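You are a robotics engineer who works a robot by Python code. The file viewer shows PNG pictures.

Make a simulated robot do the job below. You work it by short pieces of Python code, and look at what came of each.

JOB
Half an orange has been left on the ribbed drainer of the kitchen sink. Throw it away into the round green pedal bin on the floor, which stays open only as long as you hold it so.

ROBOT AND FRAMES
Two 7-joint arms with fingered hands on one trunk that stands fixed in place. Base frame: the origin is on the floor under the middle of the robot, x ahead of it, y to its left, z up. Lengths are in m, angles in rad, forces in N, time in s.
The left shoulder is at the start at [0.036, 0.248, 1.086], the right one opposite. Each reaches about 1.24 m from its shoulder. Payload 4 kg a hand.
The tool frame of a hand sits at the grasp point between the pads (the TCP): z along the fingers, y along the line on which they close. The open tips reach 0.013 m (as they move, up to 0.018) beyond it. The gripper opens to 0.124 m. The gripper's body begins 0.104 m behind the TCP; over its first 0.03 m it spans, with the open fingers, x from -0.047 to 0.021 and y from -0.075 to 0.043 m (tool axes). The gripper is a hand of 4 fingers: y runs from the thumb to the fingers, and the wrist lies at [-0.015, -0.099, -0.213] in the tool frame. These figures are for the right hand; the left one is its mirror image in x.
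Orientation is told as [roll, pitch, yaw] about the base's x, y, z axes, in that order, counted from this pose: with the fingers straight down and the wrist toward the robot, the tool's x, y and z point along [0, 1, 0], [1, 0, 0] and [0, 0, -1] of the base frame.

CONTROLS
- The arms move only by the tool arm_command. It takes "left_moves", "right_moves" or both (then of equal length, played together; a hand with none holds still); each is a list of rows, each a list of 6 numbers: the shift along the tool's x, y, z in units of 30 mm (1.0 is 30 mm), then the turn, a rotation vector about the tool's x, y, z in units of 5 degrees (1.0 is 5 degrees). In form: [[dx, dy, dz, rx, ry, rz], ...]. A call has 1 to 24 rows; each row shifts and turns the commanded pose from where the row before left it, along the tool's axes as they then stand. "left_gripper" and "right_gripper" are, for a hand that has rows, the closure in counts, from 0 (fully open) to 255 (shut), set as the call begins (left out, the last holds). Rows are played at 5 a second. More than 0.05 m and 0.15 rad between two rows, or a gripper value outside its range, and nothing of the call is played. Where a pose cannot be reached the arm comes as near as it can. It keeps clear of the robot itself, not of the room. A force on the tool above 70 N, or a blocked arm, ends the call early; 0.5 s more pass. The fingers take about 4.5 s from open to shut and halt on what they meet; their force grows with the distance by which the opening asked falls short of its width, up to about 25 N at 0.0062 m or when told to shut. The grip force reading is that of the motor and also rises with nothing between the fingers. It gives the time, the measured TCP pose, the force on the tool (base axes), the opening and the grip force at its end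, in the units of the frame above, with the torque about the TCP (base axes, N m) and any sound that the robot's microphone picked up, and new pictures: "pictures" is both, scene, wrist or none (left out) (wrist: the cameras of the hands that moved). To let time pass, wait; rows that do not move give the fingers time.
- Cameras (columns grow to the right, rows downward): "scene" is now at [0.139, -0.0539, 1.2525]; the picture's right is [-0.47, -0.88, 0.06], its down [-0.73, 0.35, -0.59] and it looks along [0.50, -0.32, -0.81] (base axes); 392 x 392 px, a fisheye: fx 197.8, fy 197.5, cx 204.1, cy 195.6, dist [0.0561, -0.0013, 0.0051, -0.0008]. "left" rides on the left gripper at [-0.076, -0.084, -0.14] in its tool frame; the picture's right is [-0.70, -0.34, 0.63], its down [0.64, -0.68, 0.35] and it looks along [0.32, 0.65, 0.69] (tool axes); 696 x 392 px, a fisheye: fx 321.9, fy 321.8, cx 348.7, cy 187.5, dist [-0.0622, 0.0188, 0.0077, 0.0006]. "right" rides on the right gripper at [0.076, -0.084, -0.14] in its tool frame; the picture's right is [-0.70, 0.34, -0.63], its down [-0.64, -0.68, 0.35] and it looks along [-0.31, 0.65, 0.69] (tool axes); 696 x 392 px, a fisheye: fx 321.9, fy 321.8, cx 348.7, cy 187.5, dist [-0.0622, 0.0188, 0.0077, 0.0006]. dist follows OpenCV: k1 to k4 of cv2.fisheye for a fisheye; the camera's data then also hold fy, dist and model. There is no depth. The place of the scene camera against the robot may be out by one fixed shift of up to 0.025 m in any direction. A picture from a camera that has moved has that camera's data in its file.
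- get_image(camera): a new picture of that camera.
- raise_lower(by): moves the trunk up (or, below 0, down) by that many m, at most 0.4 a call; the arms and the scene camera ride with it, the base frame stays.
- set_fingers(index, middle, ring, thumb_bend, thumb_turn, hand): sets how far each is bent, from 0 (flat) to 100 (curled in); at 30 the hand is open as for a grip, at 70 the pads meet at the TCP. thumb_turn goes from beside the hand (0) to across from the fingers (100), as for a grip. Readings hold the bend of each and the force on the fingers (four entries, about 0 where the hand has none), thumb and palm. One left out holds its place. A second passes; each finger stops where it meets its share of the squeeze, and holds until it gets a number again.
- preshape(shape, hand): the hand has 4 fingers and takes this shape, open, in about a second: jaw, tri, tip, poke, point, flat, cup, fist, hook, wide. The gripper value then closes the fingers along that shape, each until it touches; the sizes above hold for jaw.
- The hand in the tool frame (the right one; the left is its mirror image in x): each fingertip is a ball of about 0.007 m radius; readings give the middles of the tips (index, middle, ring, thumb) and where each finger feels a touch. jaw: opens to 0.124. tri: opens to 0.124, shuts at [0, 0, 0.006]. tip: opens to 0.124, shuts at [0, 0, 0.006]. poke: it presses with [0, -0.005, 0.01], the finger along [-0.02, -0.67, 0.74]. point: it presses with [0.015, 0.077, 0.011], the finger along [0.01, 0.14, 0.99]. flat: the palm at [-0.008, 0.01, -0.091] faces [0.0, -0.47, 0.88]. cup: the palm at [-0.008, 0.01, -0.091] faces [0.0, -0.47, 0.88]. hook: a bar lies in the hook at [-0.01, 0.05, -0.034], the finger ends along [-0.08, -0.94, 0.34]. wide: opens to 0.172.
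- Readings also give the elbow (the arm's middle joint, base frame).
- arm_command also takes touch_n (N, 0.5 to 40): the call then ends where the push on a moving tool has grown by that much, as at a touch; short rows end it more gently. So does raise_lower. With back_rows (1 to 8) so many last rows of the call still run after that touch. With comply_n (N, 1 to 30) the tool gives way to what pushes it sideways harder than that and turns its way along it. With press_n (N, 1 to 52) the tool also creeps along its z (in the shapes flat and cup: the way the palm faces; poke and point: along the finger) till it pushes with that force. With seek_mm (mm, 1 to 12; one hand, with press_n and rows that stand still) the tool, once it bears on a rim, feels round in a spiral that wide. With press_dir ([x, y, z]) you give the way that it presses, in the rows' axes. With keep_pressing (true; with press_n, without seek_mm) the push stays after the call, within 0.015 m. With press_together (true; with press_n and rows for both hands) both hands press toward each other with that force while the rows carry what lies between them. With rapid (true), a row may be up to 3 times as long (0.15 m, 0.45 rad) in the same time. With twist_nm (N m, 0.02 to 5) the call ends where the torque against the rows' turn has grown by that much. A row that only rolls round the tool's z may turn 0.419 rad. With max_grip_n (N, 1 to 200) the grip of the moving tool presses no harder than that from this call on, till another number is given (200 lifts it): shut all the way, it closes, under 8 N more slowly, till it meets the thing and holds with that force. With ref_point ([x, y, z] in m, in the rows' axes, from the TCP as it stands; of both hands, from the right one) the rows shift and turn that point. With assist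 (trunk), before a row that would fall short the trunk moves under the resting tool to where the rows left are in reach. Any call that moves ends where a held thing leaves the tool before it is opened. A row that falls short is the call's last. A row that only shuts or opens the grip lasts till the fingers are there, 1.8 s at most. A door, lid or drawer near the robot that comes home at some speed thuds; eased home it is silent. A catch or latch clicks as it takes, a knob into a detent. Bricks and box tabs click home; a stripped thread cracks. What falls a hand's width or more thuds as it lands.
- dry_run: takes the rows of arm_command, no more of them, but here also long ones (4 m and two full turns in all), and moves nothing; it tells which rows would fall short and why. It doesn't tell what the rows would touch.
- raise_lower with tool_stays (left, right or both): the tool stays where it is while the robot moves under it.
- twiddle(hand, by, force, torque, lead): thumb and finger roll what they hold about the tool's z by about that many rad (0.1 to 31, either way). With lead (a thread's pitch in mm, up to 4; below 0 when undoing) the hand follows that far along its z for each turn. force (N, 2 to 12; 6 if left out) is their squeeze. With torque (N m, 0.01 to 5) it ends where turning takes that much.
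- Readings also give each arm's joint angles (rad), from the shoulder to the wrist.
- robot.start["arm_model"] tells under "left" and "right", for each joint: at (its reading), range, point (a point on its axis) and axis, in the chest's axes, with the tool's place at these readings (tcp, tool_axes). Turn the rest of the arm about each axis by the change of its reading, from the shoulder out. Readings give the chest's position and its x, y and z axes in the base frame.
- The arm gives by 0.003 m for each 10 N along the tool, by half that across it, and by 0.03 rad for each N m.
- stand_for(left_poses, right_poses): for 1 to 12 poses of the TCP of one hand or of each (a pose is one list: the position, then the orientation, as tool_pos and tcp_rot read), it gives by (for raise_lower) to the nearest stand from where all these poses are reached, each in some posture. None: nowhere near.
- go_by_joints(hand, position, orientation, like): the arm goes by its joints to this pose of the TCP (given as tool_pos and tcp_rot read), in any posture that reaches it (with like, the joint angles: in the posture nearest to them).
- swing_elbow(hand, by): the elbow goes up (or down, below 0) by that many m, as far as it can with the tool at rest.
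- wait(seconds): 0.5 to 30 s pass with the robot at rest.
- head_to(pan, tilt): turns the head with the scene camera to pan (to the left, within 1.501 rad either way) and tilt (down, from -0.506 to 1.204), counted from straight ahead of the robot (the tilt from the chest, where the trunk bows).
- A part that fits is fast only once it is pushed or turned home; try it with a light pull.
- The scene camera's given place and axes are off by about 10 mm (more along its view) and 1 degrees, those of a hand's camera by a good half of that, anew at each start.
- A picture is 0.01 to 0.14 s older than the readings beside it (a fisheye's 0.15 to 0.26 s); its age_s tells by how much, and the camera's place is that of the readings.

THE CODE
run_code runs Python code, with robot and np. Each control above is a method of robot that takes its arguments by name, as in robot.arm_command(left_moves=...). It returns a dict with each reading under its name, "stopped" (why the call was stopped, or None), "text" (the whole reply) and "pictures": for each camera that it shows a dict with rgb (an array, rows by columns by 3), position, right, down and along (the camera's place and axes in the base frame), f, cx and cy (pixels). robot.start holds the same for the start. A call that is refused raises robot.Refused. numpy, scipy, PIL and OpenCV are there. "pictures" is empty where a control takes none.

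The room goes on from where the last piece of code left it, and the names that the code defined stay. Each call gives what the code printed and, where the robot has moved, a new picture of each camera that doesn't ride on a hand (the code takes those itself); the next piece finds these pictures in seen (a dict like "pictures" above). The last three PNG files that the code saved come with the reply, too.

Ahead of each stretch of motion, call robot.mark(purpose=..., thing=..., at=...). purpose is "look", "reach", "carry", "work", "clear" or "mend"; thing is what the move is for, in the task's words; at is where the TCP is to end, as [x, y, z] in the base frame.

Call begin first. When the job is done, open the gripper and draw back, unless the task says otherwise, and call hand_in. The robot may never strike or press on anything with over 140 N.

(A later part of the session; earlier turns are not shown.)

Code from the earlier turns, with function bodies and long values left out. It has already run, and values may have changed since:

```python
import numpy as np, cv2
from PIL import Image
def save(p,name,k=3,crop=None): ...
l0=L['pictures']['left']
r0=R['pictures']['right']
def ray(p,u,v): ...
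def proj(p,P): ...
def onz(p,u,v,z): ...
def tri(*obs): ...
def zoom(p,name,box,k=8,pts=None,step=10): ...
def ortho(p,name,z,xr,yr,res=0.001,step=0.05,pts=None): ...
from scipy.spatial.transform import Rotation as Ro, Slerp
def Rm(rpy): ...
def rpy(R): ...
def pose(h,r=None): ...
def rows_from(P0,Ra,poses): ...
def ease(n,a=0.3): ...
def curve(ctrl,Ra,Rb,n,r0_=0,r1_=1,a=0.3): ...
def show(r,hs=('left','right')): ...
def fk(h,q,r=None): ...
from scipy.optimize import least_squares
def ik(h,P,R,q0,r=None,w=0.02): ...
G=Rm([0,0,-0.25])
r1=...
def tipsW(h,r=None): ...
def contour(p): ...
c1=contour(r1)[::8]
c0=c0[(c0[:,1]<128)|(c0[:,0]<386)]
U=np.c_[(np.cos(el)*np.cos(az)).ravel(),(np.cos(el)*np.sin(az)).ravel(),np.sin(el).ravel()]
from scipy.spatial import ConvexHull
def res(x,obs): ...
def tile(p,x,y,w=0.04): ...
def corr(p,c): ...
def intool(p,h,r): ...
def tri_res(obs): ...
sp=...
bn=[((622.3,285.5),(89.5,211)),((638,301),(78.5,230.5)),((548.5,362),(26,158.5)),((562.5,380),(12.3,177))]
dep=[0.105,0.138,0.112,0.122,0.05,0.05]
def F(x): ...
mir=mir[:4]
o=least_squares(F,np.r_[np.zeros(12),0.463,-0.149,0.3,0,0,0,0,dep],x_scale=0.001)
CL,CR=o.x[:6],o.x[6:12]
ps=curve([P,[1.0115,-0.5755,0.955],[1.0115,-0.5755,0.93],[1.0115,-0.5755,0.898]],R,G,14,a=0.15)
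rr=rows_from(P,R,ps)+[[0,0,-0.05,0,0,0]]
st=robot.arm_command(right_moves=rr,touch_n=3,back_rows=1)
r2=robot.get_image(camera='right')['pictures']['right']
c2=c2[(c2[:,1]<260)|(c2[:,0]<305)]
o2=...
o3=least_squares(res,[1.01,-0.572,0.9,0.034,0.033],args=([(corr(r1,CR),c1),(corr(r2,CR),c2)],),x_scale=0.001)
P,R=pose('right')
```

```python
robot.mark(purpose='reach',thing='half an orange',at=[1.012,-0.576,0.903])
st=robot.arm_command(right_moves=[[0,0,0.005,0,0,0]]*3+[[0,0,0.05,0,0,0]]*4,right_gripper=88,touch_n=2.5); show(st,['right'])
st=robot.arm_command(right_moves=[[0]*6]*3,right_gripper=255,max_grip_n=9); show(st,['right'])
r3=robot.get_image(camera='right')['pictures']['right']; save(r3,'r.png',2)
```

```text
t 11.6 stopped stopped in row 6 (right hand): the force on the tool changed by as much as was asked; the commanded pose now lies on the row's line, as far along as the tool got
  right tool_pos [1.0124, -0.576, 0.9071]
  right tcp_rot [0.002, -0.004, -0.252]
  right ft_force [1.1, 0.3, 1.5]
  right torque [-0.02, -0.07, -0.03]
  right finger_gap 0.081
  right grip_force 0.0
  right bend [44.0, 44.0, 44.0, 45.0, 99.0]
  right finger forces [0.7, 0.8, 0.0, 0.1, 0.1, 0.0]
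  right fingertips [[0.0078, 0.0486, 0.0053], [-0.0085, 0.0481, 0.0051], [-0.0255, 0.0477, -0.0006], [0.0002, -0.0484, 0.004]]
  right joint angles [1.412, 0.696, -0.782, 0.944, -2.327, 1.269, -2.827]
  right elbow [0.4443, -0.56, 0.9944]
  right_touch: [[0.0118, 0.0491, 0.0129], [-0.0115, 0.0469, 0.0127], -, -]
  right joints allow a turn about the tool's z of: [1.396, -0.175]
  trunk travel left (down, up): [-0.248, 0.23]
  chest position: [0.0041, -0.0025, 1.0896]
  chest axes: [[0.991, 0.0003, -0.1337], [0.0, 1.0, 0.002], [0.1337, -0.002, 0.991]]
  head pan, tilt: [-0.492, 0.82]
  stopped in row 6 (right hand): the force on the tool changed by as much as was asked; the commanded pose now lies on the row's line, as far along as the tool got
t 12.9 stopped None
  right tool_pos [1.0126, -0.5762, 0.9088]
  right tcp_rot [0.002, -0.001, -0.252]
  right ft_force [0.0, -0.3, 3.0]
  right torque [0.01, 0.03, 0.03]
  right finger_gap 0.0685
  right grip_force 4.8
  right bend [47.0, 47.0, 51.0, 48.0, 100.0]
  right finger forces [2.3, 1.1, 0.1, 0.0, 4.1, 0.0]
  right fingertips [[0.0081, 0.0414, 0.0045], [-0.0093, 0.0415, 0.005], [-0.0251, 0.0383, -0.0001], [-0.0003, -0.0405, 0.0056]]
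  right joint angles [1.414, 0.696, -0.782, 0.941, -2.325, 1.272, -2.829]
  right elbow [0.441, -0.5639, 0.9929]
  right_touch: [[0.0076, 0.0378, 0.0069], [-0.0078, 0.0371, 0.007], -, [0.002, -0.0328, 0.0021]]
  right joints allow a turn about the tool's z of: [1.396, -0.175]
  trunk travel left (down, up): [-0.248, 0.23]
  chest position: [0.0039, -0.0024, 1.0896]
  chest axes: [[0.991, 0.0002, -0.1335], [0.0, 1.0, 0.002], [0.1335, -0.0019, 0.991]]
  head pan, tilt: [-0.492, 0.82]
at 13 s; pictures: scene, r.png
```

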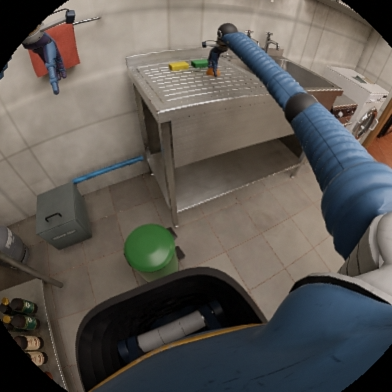

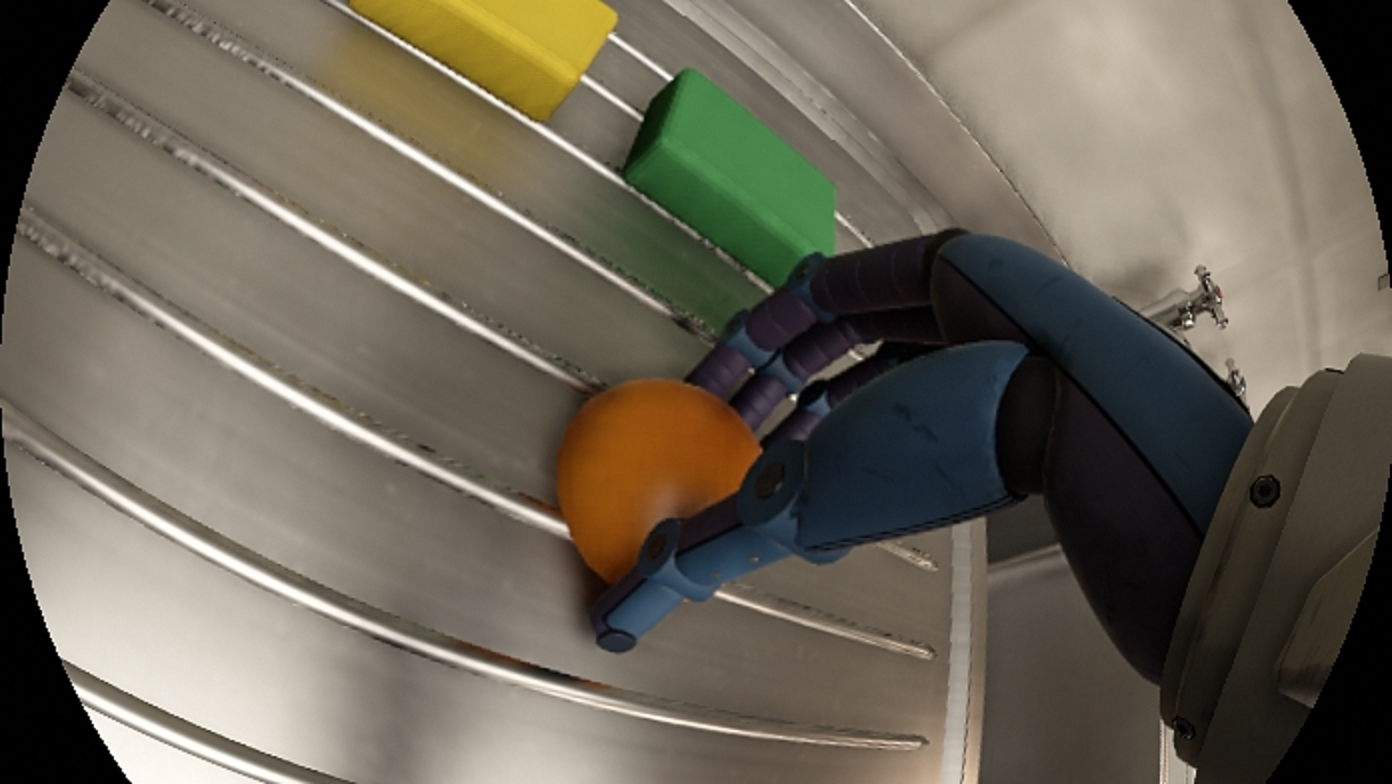

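```python
zoom(r3,'a.png',(250,160,420,340),6)
zoom(r2,'b.png',(250,160,420,340),6)
zoom(seen['scene'],'c.png',(190,45,240,95),16)
print(st['text'])
```

```text
time_s: 12.9
left_tool_pos: [0.7348, 0.0687, 1.0811]
left_tcp_rot: [0.002, 0.001, 0.0]
left_ft_force: [-0.2, 0.2, 0.7]
left_mean force: [0.13, -0.06, 0.1]
left_torque: [-0.01, -0.01, 0.0]
left_finger_gap: 0.1236
left_grip_force: 0.1
left_shape: jaw
left_bend: [30.0, 30.0, 30.0, 30.0, 98.0]
left_finger forces: [0.0, 0.1, 0.0, 0.1, 0.1, 0.0]
left_fingertips: [[-0.0074, 0.0689, 0.0055], [0.0089, 0.0688, 0.0053], [0.0265, 0.0702, -0.0005], [0.0001, -0.0695, 0.0009]]
left_joint angles: [1.429, 0.398, -0.764, 1.878, 0.794, -2.021, 0.935]
left_elbow: [0.5144, 0.4245, 0.9793]
right_tool_pos: [1.0126, -0.5762, 0.9088]
right_tcp_rot: [0.002, -0.001, -0.252]
right_ft_force: [0.0, -0.3, 3.0]
right_mean force: [-0.1, -0.18, 1.86]
right_torque: [0.01, 0.03, 0.03]
right_finger_gap: 0.0685
right_grip_force: 4.8
right_shape: jaw
right_bend: [47.0, 47.0, 51.0, 48.0, 100.0]
right_finger forces: [2.3, 1.1, 0.1, 0.0, 4.1, 0.0]
right_fingertips: [[0.0081, 0.0414, 0.0045], [-0.0093, 0.0415, 0.005], [-0.0251, 0.0383, -0.0001], [-0.0003, -0.0405, 0.0056]]
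right_touch: [[0.0076, 0.0378, 0.0069], [-0.0078, 0.0371, 0.007], -, [0.002, -0.0328, 0.0021]]
right_joint angles: [1.414, 0.696, -0.782, 0.941, -2.325, 1.272, -2.829]
right_elbow: [0.441, -0.5639, 0.9929]
right joints allow a turn about the tool's z of: [1.396, -0.175]
trunk travel left (down, up): [-0.248, 0.23]
chest position: [0.0039, -0.0024, 1.0896]
chest axes: [[0.991, 0.0002, -0.1335], [0.0, 1.0, 0.002], [0.1335, -0.0019, 0.991]]
head pan, tilt: [-0.492, 0.82]
at 13 s; pictures: a.png, b.png, c.png
```

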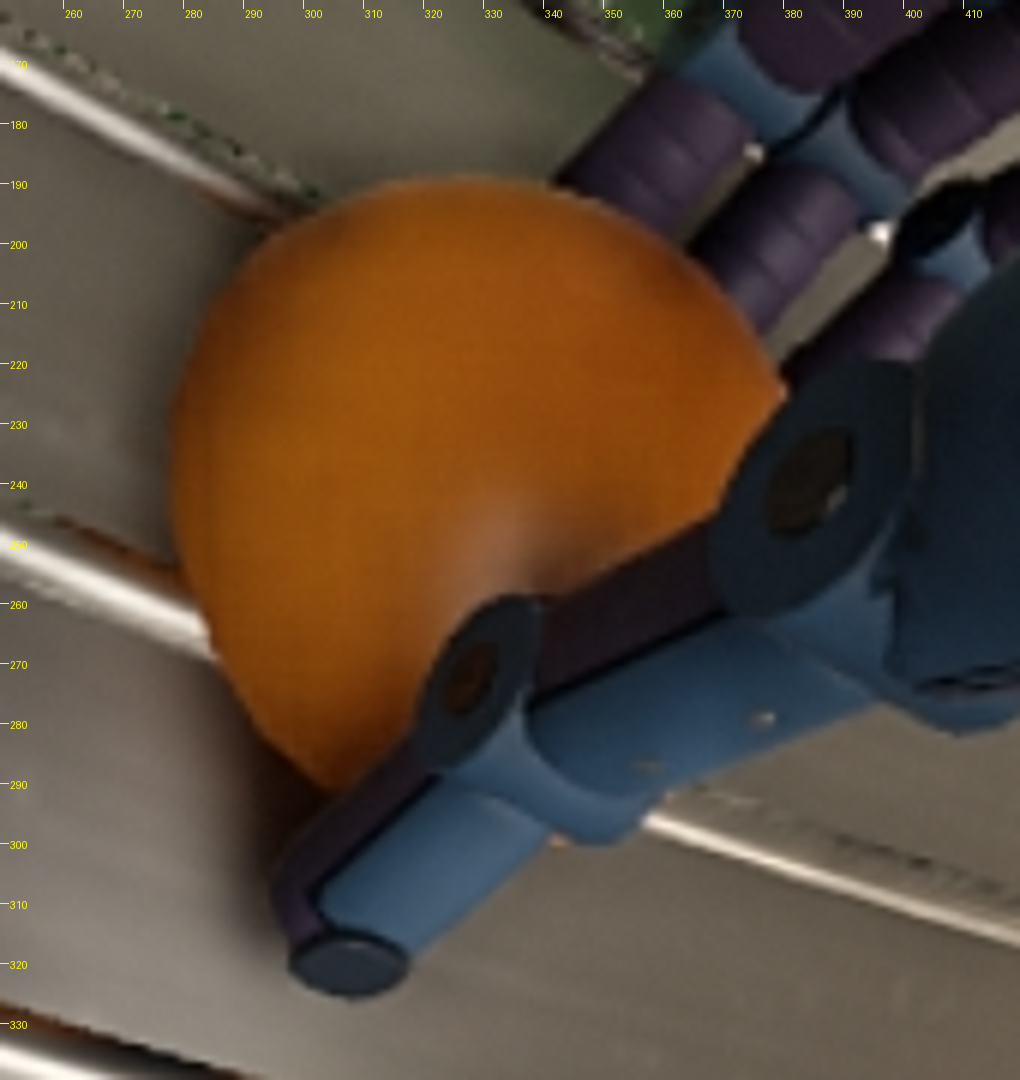

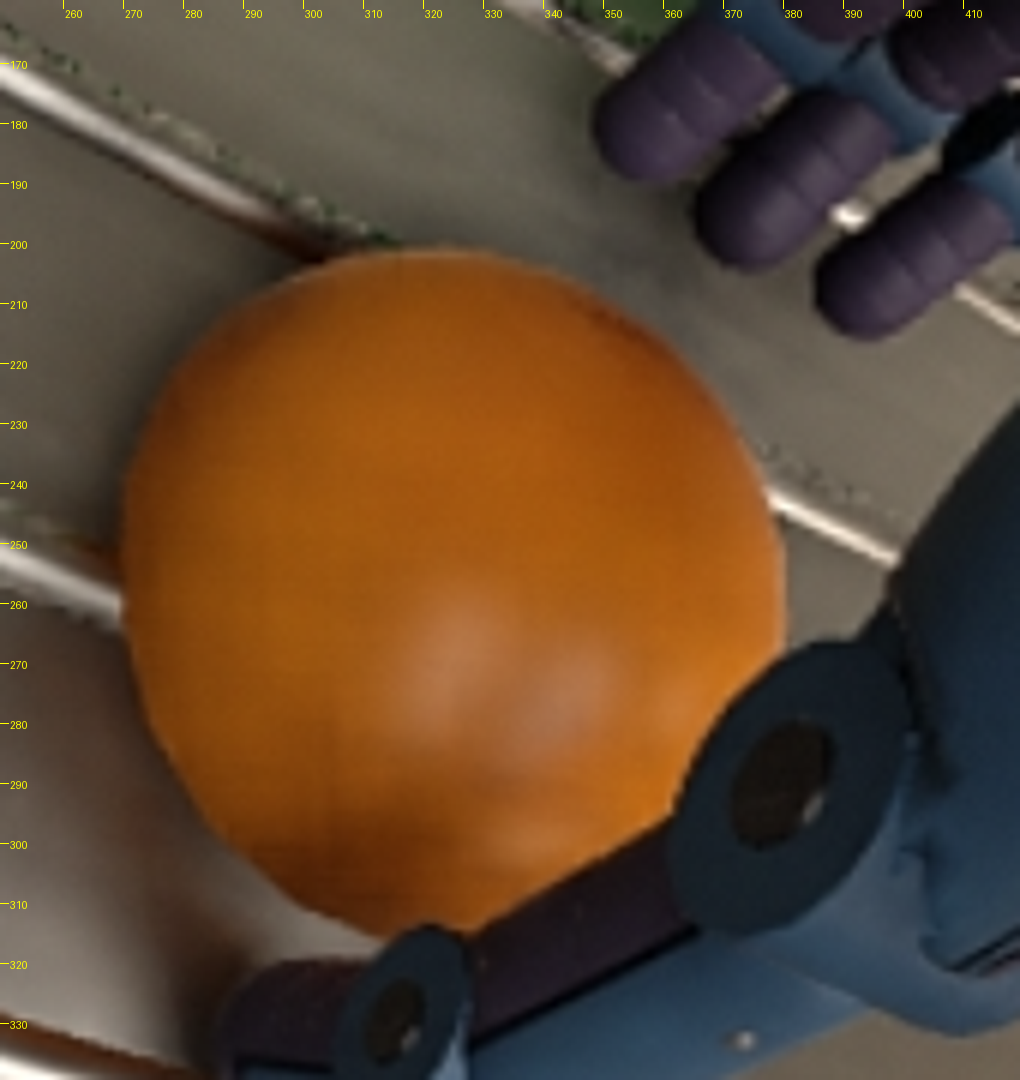

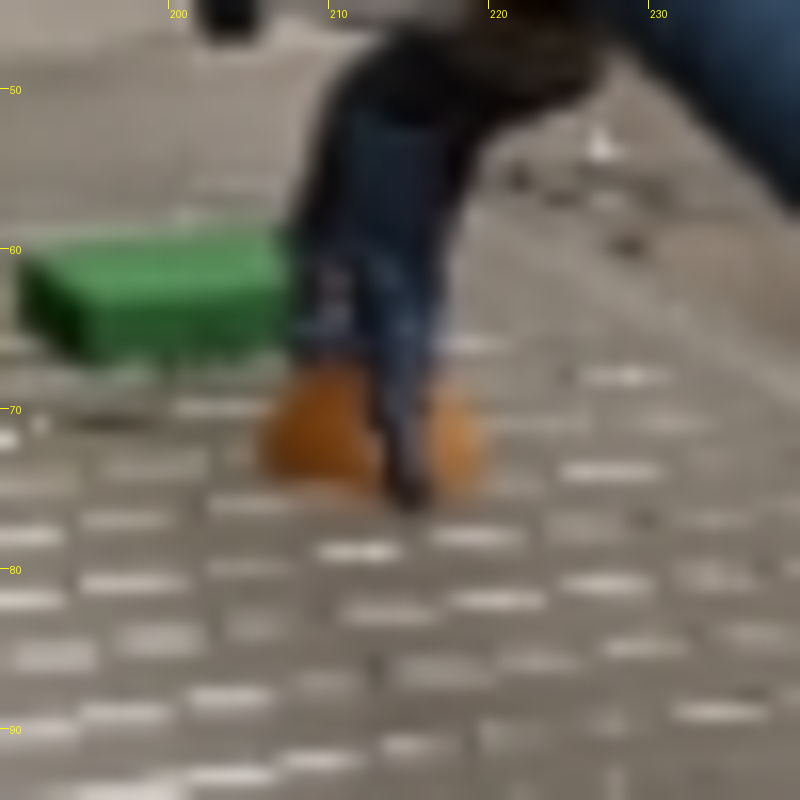

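```python
def res2(x,p_,c,sz):
    pts=x[:3]+(U*sz)@Ro.from_rotvec([x[3],x[4],0]).as_matrix().T
    E=ConvexHull(proj(p_,pts)).equations; return (c@E[:,:2].T+E[:,2]).max(1)
def ctrim(c): return c[(c[:,1]<220)|(c[:,0]<303)]
c3=ctrim(contour(r3)[::6])
for nm,p_,c in (('r1',r1,c1),('r2',r2,c2),('r3',r3,c3)):
    o3=least_squares(res2,[1.012,-0.576,0.897,0.01,0.01],args=(corr(p_,CR),c,np.array([.0348,.0348,.033])),x_scale=[.001]*3+[.03]*2); print(nm,o3.x.round(4),o3.fun.std())
```

```text
r1 [ 1.0102 -0.5735  0.8973 -0.009   0.0332] 0.3390796464340349
r2 [ 1.0099 -0.5747  0.8959 -0.1004 -0.0074] 1.192972616500306
r3 [ 1.0234 -0.5791  0.8909 -0.4641  0.1115] 2.759414759981639
at 13 s; pictures: none, as the robot has not moved
```

```python
c3=np.array([(342,191),(328,188.3),(313,190.5),(300,195.5),(290,203),(282.5,214),(278,227),(277.7,238),(280,252),(284.5,266),(291,279),(298,286),(305,291.5),(355,195),(365,202.5),(373,212),(380,224)])
c2h=np.array([(322,200.3),(305,203),(290,211),(278,223),(271.5,238),(269.5,255),(272,273),(279,290),(289,303),(300,311),(315,315.5),(340,203),(355,211),(368,223),(377,240),(380.5,260)])
for nm,p_,c in (('r2',r2,c2h),('r3',r3,c3)):
    o3=least_squares(res2,[1.012,-0.576,0.897,0.01,0.01],args=(corr(p_,CR),c,np.array([.0348,.0348,.033])),x_scale=[.001]*3+[.03]*2); print(nm,o3.x.round(4),o3.fun.std())
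print(tipsW('right'))
```

```text
r2 [ 1.0099 -0.5745  0.8971  0.0014 -0.1063] 0.25512461899307687
r3 [ 1.0195 -0.5759  0.8966 -0.0133  0.0279] 0.3765582002574588
[[ 1.05471864 -0.57867098  0.90435761]
 [ 1.05047771 -0.59554547  0.90382291]
 [ 1.04343175 -0.61005713  0.9088881 ]
 [ 0.9733126  -0.56638276  0.90315891]]
at 13 s; pictures: none, as the robot has not moved
```

```python
P,R=pose('right')
ps=curve([P,P+[0,0,0.04],P+[-0.03,0.005,0.07]],R,R,7,a=0.5)
robot.mark(purpose='carry',thing='half an orange',at=[0.55,-0.035,0.35])
st=robot.arm_command(right_moves=rows_from(P,R,ps)); show(st,['right'])
r4=robot.get_image(camera='right')['pictures']['right']; save(r4,'r.png',2)
```

```text
t 14.1 stopped stopped in row 5 (right hand): the held thing left the tool; the commanded pose is now the measured one
  right tool_pos [0.9995, -0.573, 0.9543]
  right tcp_rot [0.002, -0.004, -0.252]
  right ft_force [-0.5, 0.0, -0.5]
  right torque [-0.02, -0.01, -0.01]
  right finger_gap 0.0513
  right grip_force 0.2
  right bend [53.0, 53.0, 55.0, 54.0, 100.0]
  right finger forces [0.0, 0.0, 0.1, 0.1, 0.1, 0.0]
  right fingertips [[0.0074, 0.0335, 0.0052], [-0.0092, 0.0336, 0.0051], [-0.0252, 0.0314, 0.0005], [0.0005, -0.0327, 0.0073]]
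  right joint angles [1.454, 0.719, -0.787, 0.991, -2.311, 1.335, -2.813]
  right elbow [0.4397, -0.5716, 1.0123]
  right joints allow a turn about the tool's z of: [1.571, -0.175]
  trunk travel left (down, up): [-0.248, 0.23]
  chest position: [0.0039, -0.0026, 1.0896]
  chest axes: [[0.9911, 0.0004, -0.1334], [-0.0001, 1.0, 0.0021], [0.1334, -0.0021, 0.9911]]
  head pan, tilt: [-0.492, 0.82]
  stopped in row 5 (right hand): the held thing left the tool; the commanded pose is now the measured one
at 14 s; pictures: scene, r.png
```

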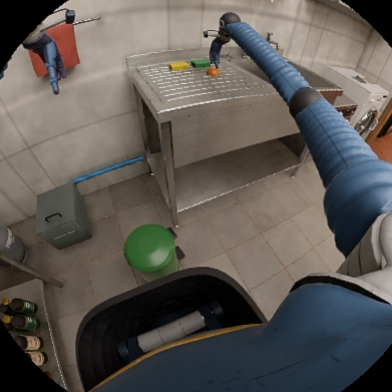

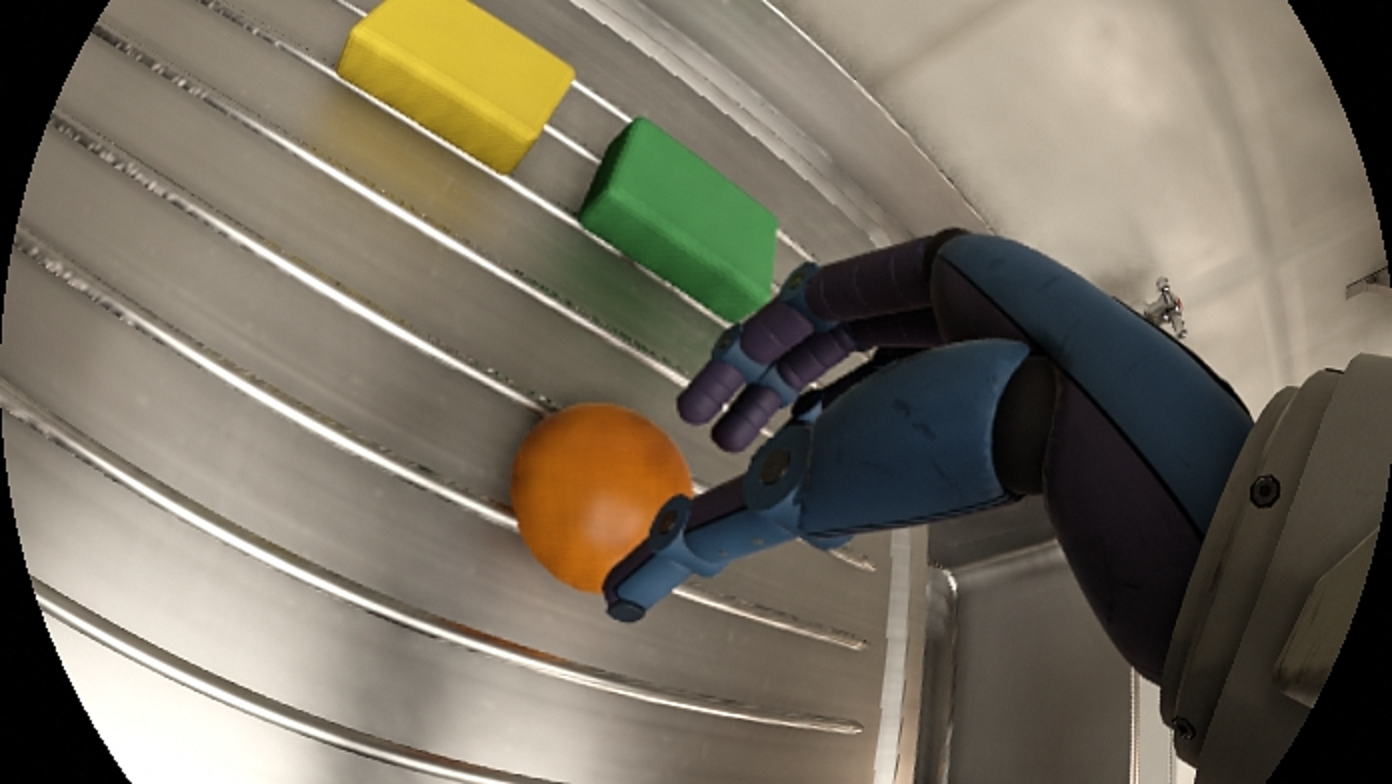

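```python
zoom(r4,'a.png',(230,170,400,330),7)
zoom(r2,'b.png',(410,250,510,392),7)
C=lambda p:corr(p,CR)
print('rib end',tri((C(r1),410.5,368),(C(r2),463,372.5),(C(r4),431.5,364)))
print('rib end2',tri((C(r2),466.5,327.5),(C(r4),433,324)))
print('green',tri((C(r0),386.3,82.5),(C(r1),275,128.5),(C(r2),311,88),(C(r4),289.5,108.5)))
print('green top',tri((C(r0),398.3,69),(C(r1),304.5,78),(C(r2),342.5,34),(C(r4),319,58)))
print('green top',tri((C(r1),304.5,78),(C(r2),342.5,34),(C(r4),319,58)))
zoom(r0,'c.png',(360,95,415,150),18)
```

```text
rib end (array([ 0.9522, -0.7573,  0.8878]), array([0.0027, 0.0016, 0.0042]))
rib end2 (array([ 1.0009, -0.7732,  0.8771]), array([0.0023, 0.0023]))
green (array([ 1.1294, -0.5318,  0.8992]), array([0.0031, 0.0005, 0.0012, 0.0023]))
green top (array([ 1.1919, -0.5337,  0.9184]), array([0.0025, 0.0008, 0.0002, 0.002 ]))
green top (array([ 1.1939, -0.535 ,  0.9171]), array([0.0006, 0.001 , 0.0012]))
at 14 s; pictures: a.png, b.png, c.png
```

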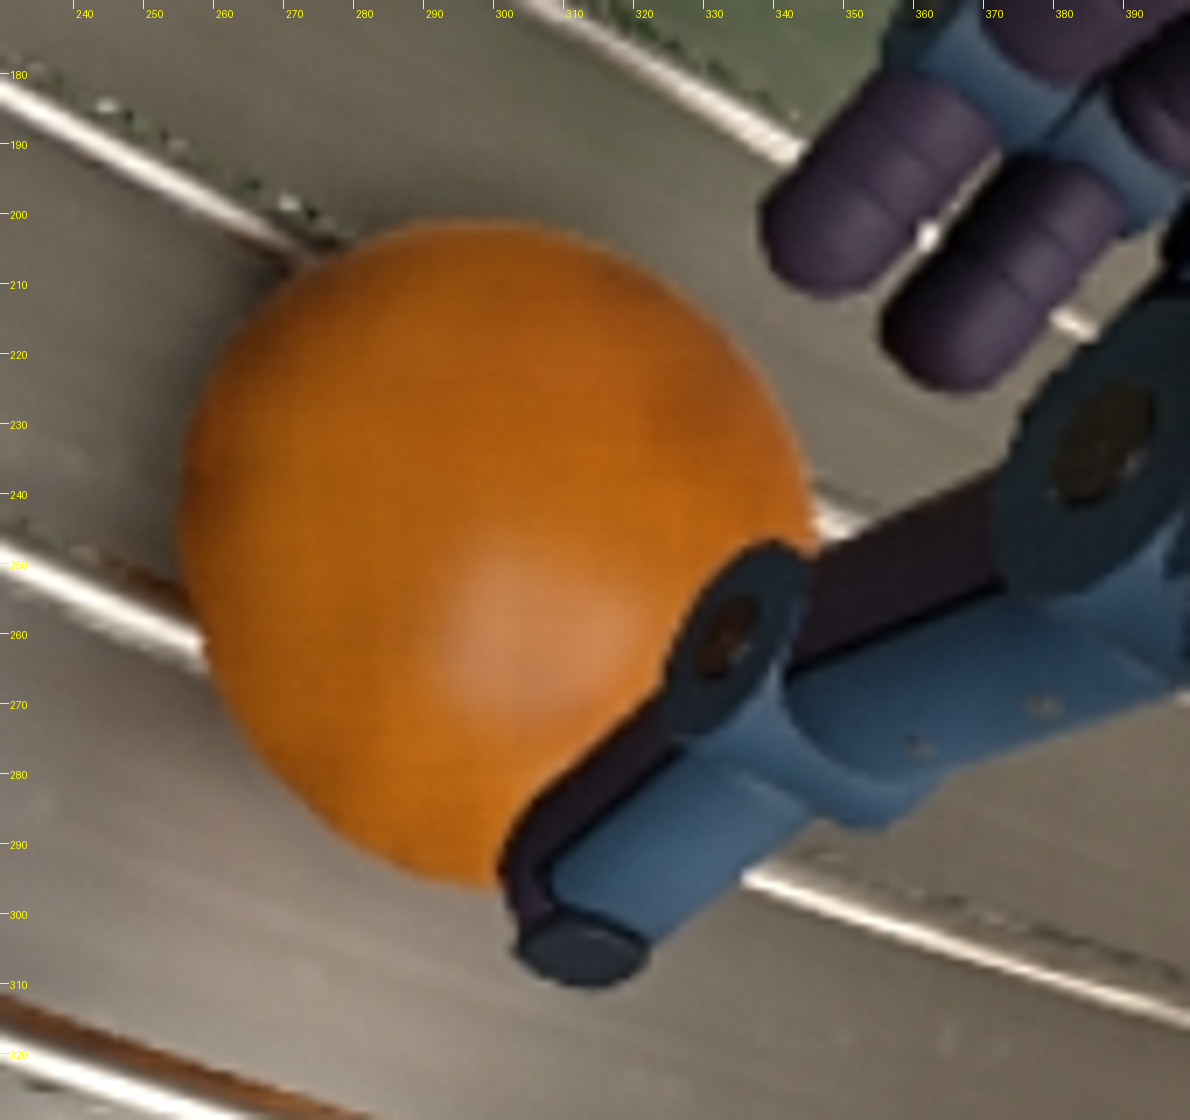

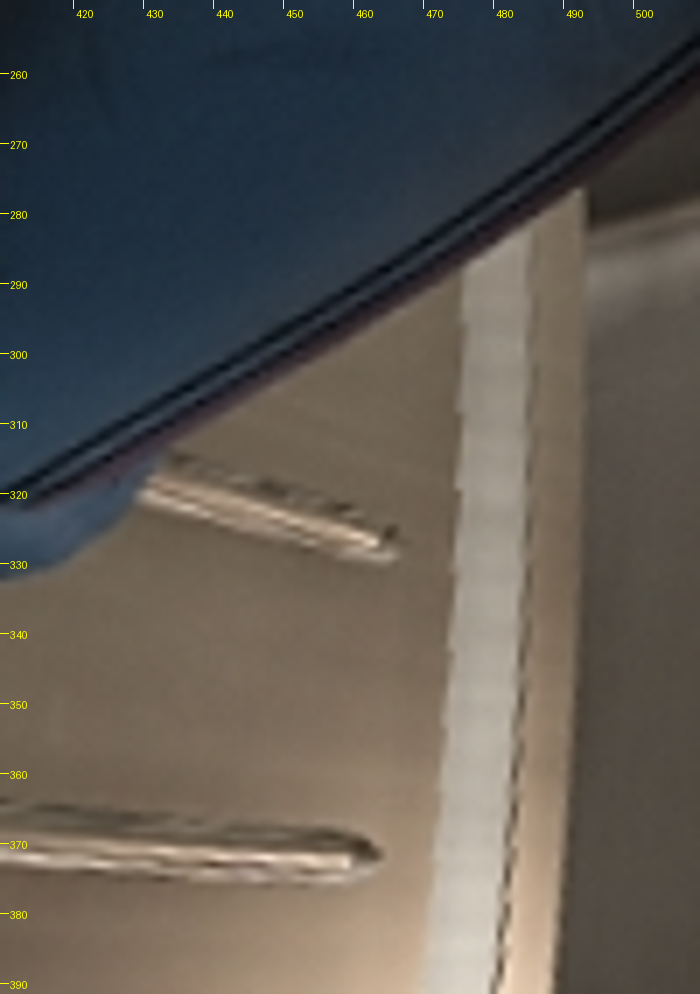

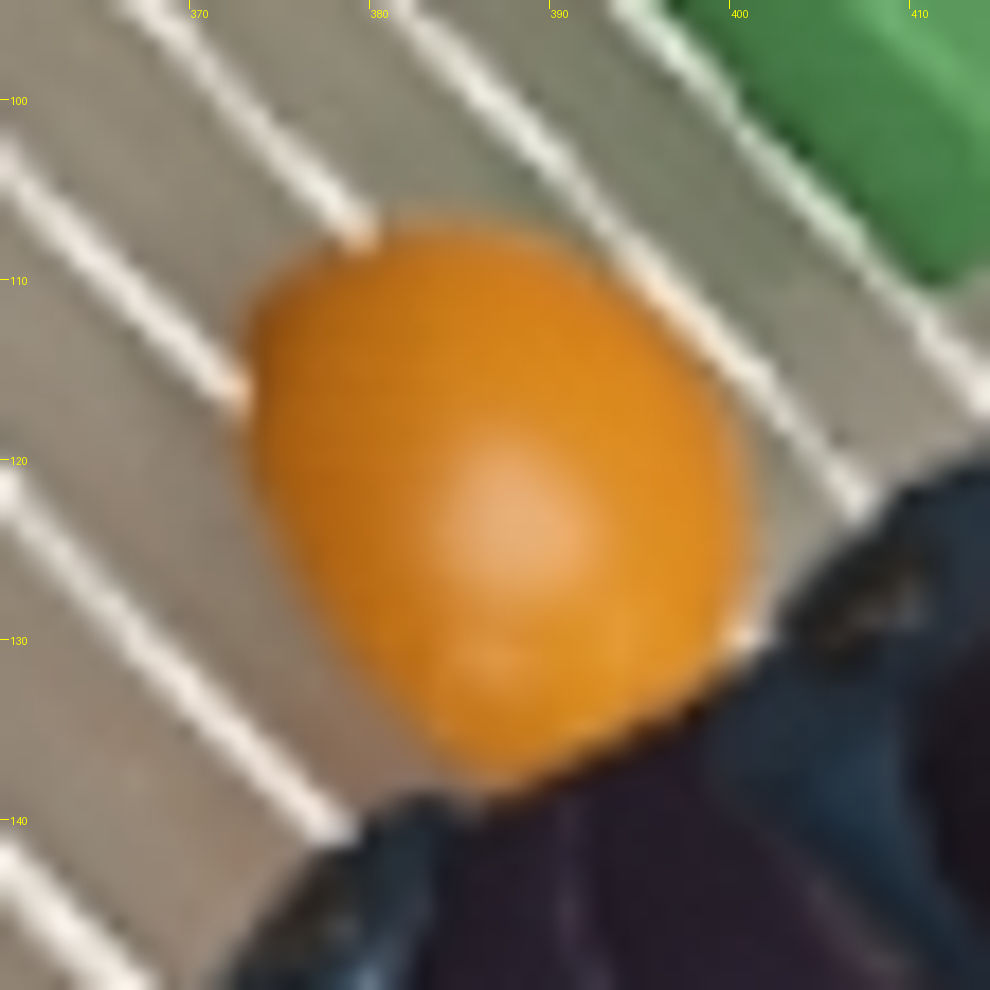

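```python
c4=np.array([(298,200.5),(283,203),(270,209),(260,220),(255.5,233),(254.7,246),(258.5,262),(267,278),(277,289),(288,294.5),(299,296.3),(312,202.5),(325,209),(336,220),(343,232),(346,244)])
for z in (0.892,0.895,0.898):
  for nm,p_,c in (('r1',r1,c1),('r2',r2,c2h),('r3',r3,c3),('r4',r4,c4)):
    o2=least_squares(lambda y:res(np.array([y[0],y[1],z,y[2],y[3]]),[(C(p_),c)]),[1.01,-0.572,0.034,0.033],x_scale=0.001); print(z,nm,o2.x.round(4),o2.fun.std().round(2))
ortho(C(r4),'a.png',0.895,(0.93,1.1),(-0.66,-0.49),0.00035)
ortho(C(r3),'b.png',0.895,(0.93,1.1),(-0.66,-0.49),0.00035)
ortho(C(r2),'c.png',0.895,(0.93,1.1),(-0.66,-0.49),0.00035)
ortho(C(r1),'d.png',0.895,(0.93,1.1),(-0.66,-0.49),0.00035)
ims=[np.array(Image.open(n+'.png')) for n in 'dcba']
import os
for n in 'abcd': os.remove(n+'.png')
Image.fromarray(np.vstack([np.hstack(ims[:2]),np.hstack(ims[2:])])).save('m.png')
```

```text
0.892 r1 [ 1.012  -0.5759  0.0357  0.0332] 0.36
0.892 r2 [ 1.0114 -0.5774  0.0361  0.0352] 0.55
0.892 r3 [ 1.0218 -0.578   0.0352  0.035 ] 0.38
0.892 r4 [ 1.018  -0.5814  0.037   0.0342] 0.33
0.895 r1 [ 1.011  -0.5746  0.0352  0.0327] 0.36
0.895 r2 [ 1.0102 -0.5755  0.0354  0.0345] 0.55
0.895 r3 [ 1.0203 -0.5762  0.0345  0.0344] 0.38
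0.895 r4 [ 1.0167 -0.5799  0.0365  0.0337] 0.33
0.898 r1 [ 1.0101 -0.5733  0.0347  0.0323] 0.36
0.898 r2 [ 1.0089 -0.5737  0.0348  0.0338] 0.55
0.898 r3 [ 1.0189 -0.5743  0.0339  0.0337] 0.38
0.898 r4 [ 1.0155 -0.5783  0.0359  0.0332] 0.33
at 14 s; pictures: m.png
```

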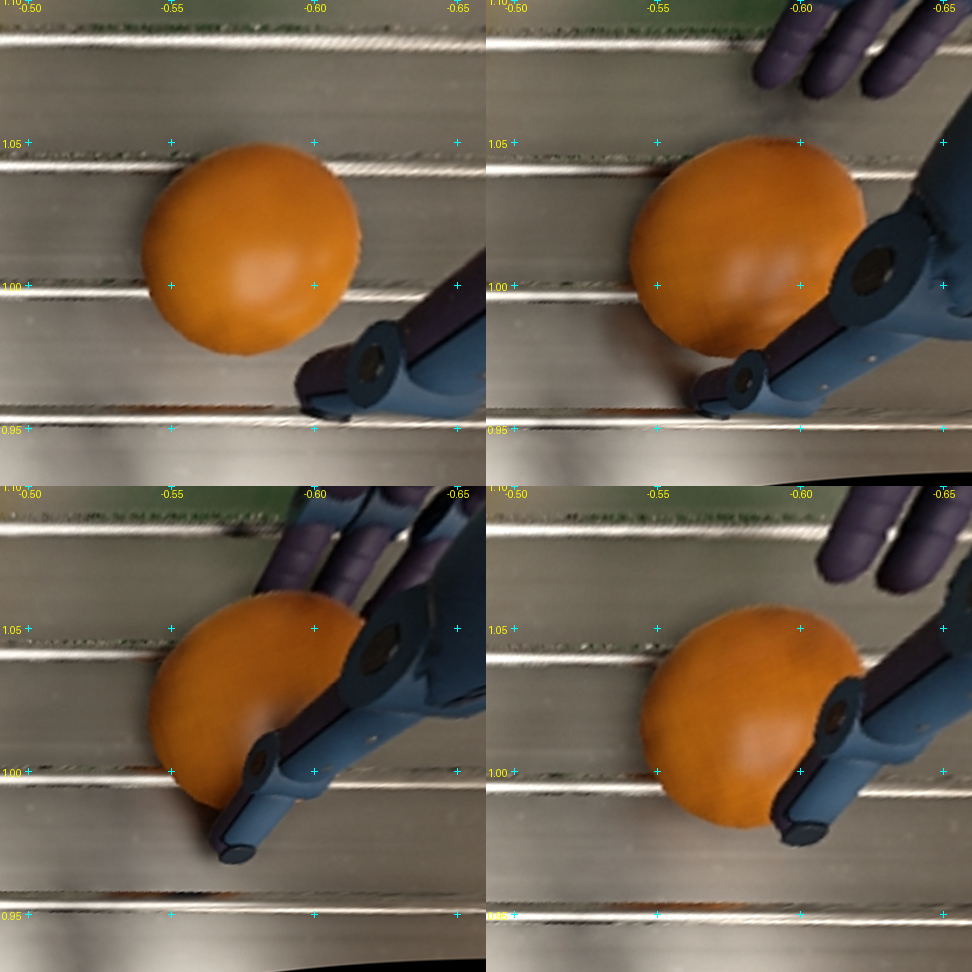

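```python
Rt=corr(intool(r0,'right',robot.start),CR)
def onx(u,v,x):
    d=ray(Rt,u,v); return (Rt['position']+d*(x-Rt['position'][0])/d[0]).round(4)
print('r0 depth-based',Rt['position']+0.1055*ray(Rt,378.3,286.5),Rt['position']+0.1356*ray(Rt,312.8,329))
for nm,mcp,ip,tp in (('30',(378.3,286.5),(312.8,329),[0,-0.069,0.001]),('39',(380,291),(315.3,330),[0,-0.0565,0.003]),('48',(384.5,239.5),(327.5,272),[0,-0.0405,0.0056]),('54',(387.5,232.5),(333,261),[0,-0.0327,0.007])):
    for x in (0.008,0.012):
        J=onx(*ip,x); print(nm,x,'mcp',onx(*mcp,x+0.004),'ip',J,'tip',tp,'lean in deg',np.degrees(np.arctan2(tp[1]-J[1],tp[2]-J[2])).round(1))
ims=[]
for p_,tp in ((r0,[0,-0.069,0.001]),(r2,[0,-0.0565,0.003]),(r3,[0,-0.0405,0.0056]),(r4,[0,-0.0327,0.007])):
    zoom(p_,'/tmp/t.png',(265,210,425,392),4,pts=proj(Rt,tp)); ims.append(np.array(Image.open('/tmp/t.png')))
Image.fromarray(np.vstack([np.hstack(ims[:2]),np.hstack(ims[2:])])).save('m.png')
```

```text
r0 depth-based [ 0.01776648 -0.04295395 -0.06766332] [ 0.01106635 -0.0549979  -0.02827557]
30 0.008 mcp [ 0.012  -0.0384 -0.0604] ip [ 0.008  -0.0534 -0.023 ] tip [0, -0.069, 0.001] lean in deg -33.0
30 0.012 mcp [ 0.016  -0.0416 -0.0654] ip [ 0.012  -0.0555 -0.0299] tip [0, -0.069, 0.001] lean in deg -23.6
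39 0.008 mcp [ 0.012  -0.0406 -0.0622] ip [ 0.008  -0.0539 -0.0253] tip [0, -0.0565, 0.003] lean in deg -5.2
39 0.012 mcp [ 0.016  -0.0436 -0.0671] ip [ 0.012  -0.0559 -0.032 ] tip [0, -0.0565, 0.003] lean in deg -1.0
48 0.008 mcp [ 0.012  -0.0148 -0.0544] ip [ 0.008  -0.0207 -0.0135] tip [0, -0.0405, 0.0056] lean in deg -46.0
48 0.012 mcp [ 0.016  -0.0194 -0.0598] ip [ 0.012  -0.0247 -0.021 ] tip [0, -0.0405, 0.0056] lean in deg -30.7
54 0.008 mcp [ 0.012  -0.0112 -0.0548] ip [ 0.008  -0.0139 -0.014 ] tip [0, -0.0327, 0.007] lean in deg -41.8
54 0.012 mcp [ 0.016  -0.016  -0.0601] ip [ 0.012  -0.0183 -0.0214] tip [0, -0.0327, 0.007] lean in deg -26.9
at 14 s; pictures: t.png, m.png
```

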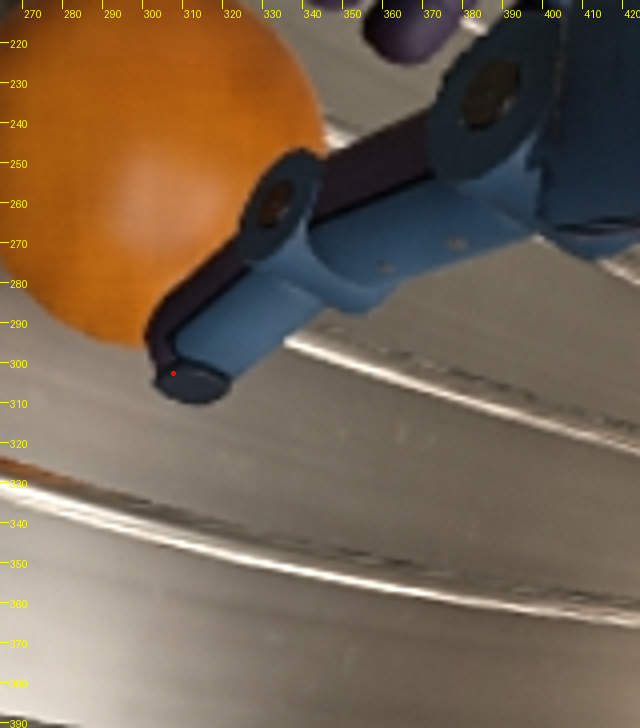

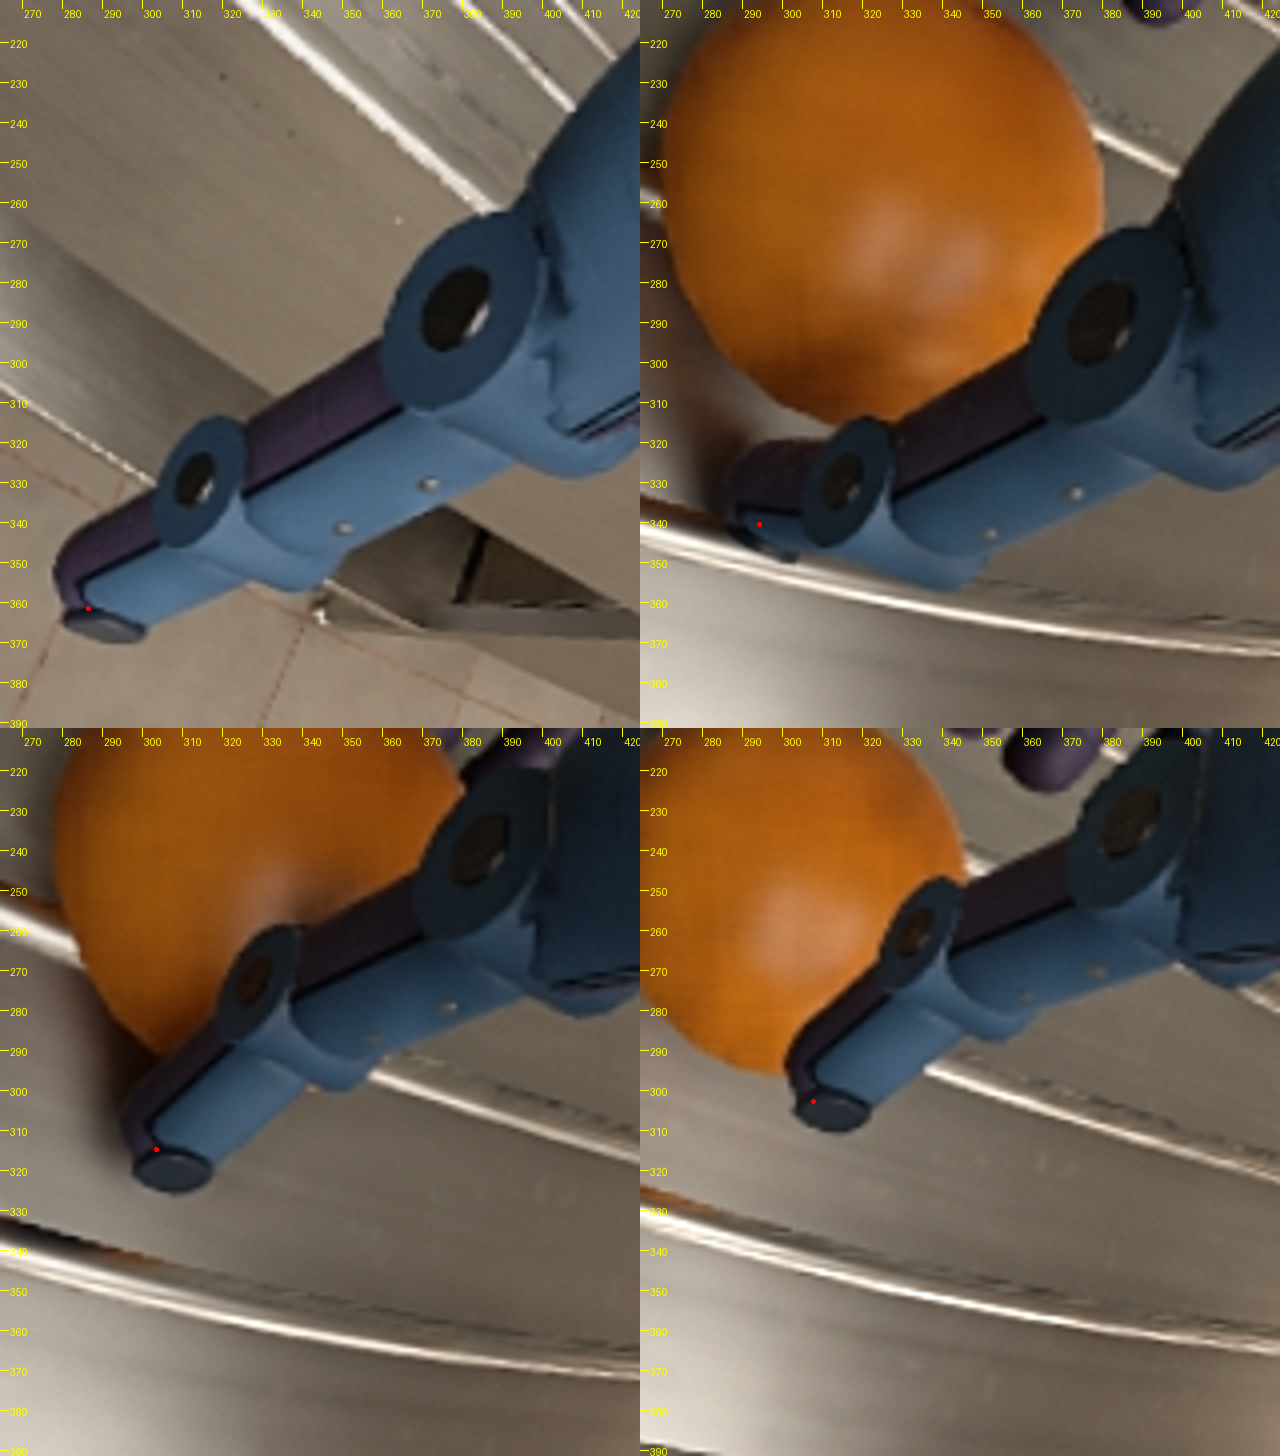

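```python
oc=np.array([1.0175,-0.5793]); tg=oc+0.0105*G[:2,1]
robot.mark(purpose='mend',thing='half an orange',at=[float(tg[0]),float(tg[1]),0.907])
P,R=pose('right')
ps=curve([P,[tg[0],tg[1],0.95],[tg[0],tg[1],0.93],[tg[0],tg[1],0.903]],R,G,12,a=0.2)
d=robot.dry_run(right_moves=rows_from(P,R,ps))['text']; print(d)
assert d.startswith('every')
st=robot.set_fingers(index=49,middle=49,ring=42,thumb_bend=39,hand='right'); show(st,['right'])
r5=robot.get_image(camera='right')['pictures']['right']; save(r5,'r.png',2)
c5=contour(r5)[::8]
o2=least_squares(lambda y:res(np.array([y[0],y[1],0.895,y[2],y[3]]),[(C(r5),c5)]),[1.01,-0.572,0.034,0.033],x_scale=0.001,loss='soft_l1',f_scale=0.5); print(o2.x.round(4),o2.fun.std().round(2))
```

```text
every row is in reach
right fingertips at the last pose, as now bent (base frame): [[1.059, -0.582, 0.899], [1.056, -0.599, 0.899], [1.05, -0.614, 0.904], [0.999, -0.575, 0.896]]
t 15.6 stopped None
  right tool_pos [0.9993, -0.5733, 0.954]
  right tcp_rot [0.002, -0.002, -0.252]
  right ft_force [0.6, -0.1, -0.6]
  right torque [-0.03, 0.0, 0.0]
  right finger_gap 0.0601
  right grip_force 0.0
  right bend [49.0, 49.0, 46.0, 42.0, 100.0]
  right finger forces [0.0, 0.1, 0.1, 0.1, 0.1, 0.0]
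  right fingertips [[0.0075, 0.0392, 0.0039], [-0.0086, 0.0398, 0.0053], [-0.0247, 0.0442, 0.0011], [-0.0027, -0.0353, 0.0094]]
  right joint angles [1.454, 0.719, -0.787, 0.991, -2.309, 1.337, -2.815]
  right elbow [0.4397, -0.5716, 1.0123]
  trunk travel left (down, up): [-0.248, 0.23]
  chest position: [0.0042, -0.0027, 1.0896]
  chest axes: [[0.991, 0.0003, -0.1338], [0.0, 1.0, 0.0022], [0.1338, -0.0021, 0.991]]
  head pan, tilt: [-0.492, 0.82]
[ 1.0168 -0.5748  0.0336  0.0388] 2.41
at 16 s; pictures: scene, r.png
```

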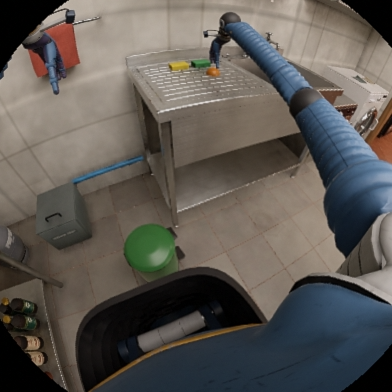

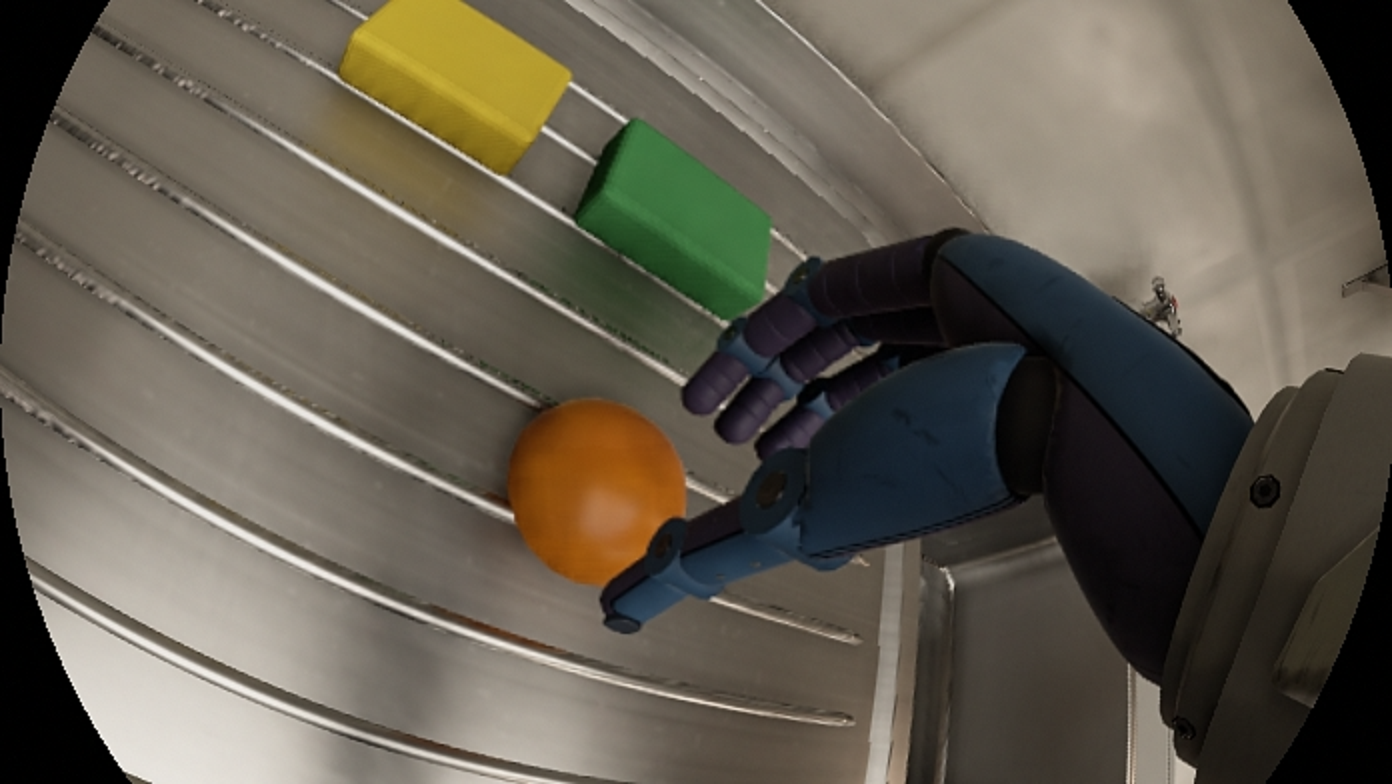

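```python
st=robot.wait(seconds=0.5); show(st,['right'])
r5=robot.get_image(camera='right')['pictures']['right']; zoom(r5,'a.png',(230,170,420,360),6)
```

```text
t 16.1 stopped None
  right tool_pos [0.9993, -0.5733, 0.954]
  right tcp_rot [0.002, -0.002, -0.252]
  right ft_force [0.2, 0.0, -0.1]
  right torque [-0.02, 0.01, 0.02]
  right finger_gap 0.0626
  right grip_force 0.0
  right bend [49.0, 49.0, 42.0, 42.0, 100.0]
  right finger forces [0.0, 0.1, 0.1, 0.0, 0.0, 0.0]
  right fingertips [[0.0079, 0.0404, 0.0053], [-0.0086, 0.0398, 0.0053], [-0.0247, 0.0509, 0.0008], [-0.0022, -0.0382, 0.0084]]
  right joint angles [1.454, 0.719, -0.787, 0.991, -2.309, 1.337, -2.815]
  right elbow [0.4397, -0.5716, 1.0123]
  trunk travel left (down, up): [-0.248, 0.23]
  chest position: [0.0042, -0.0027, 1.0896]
  chest axes: [[0.991, 0.0003, -0.1338], [0.0, 1.0, 0.0022], [0.1338, -0.0021, 0.991]]
  head pan, tilt: [-0.492, 0.82]
at 16 s; pictures: scene, a.png
```

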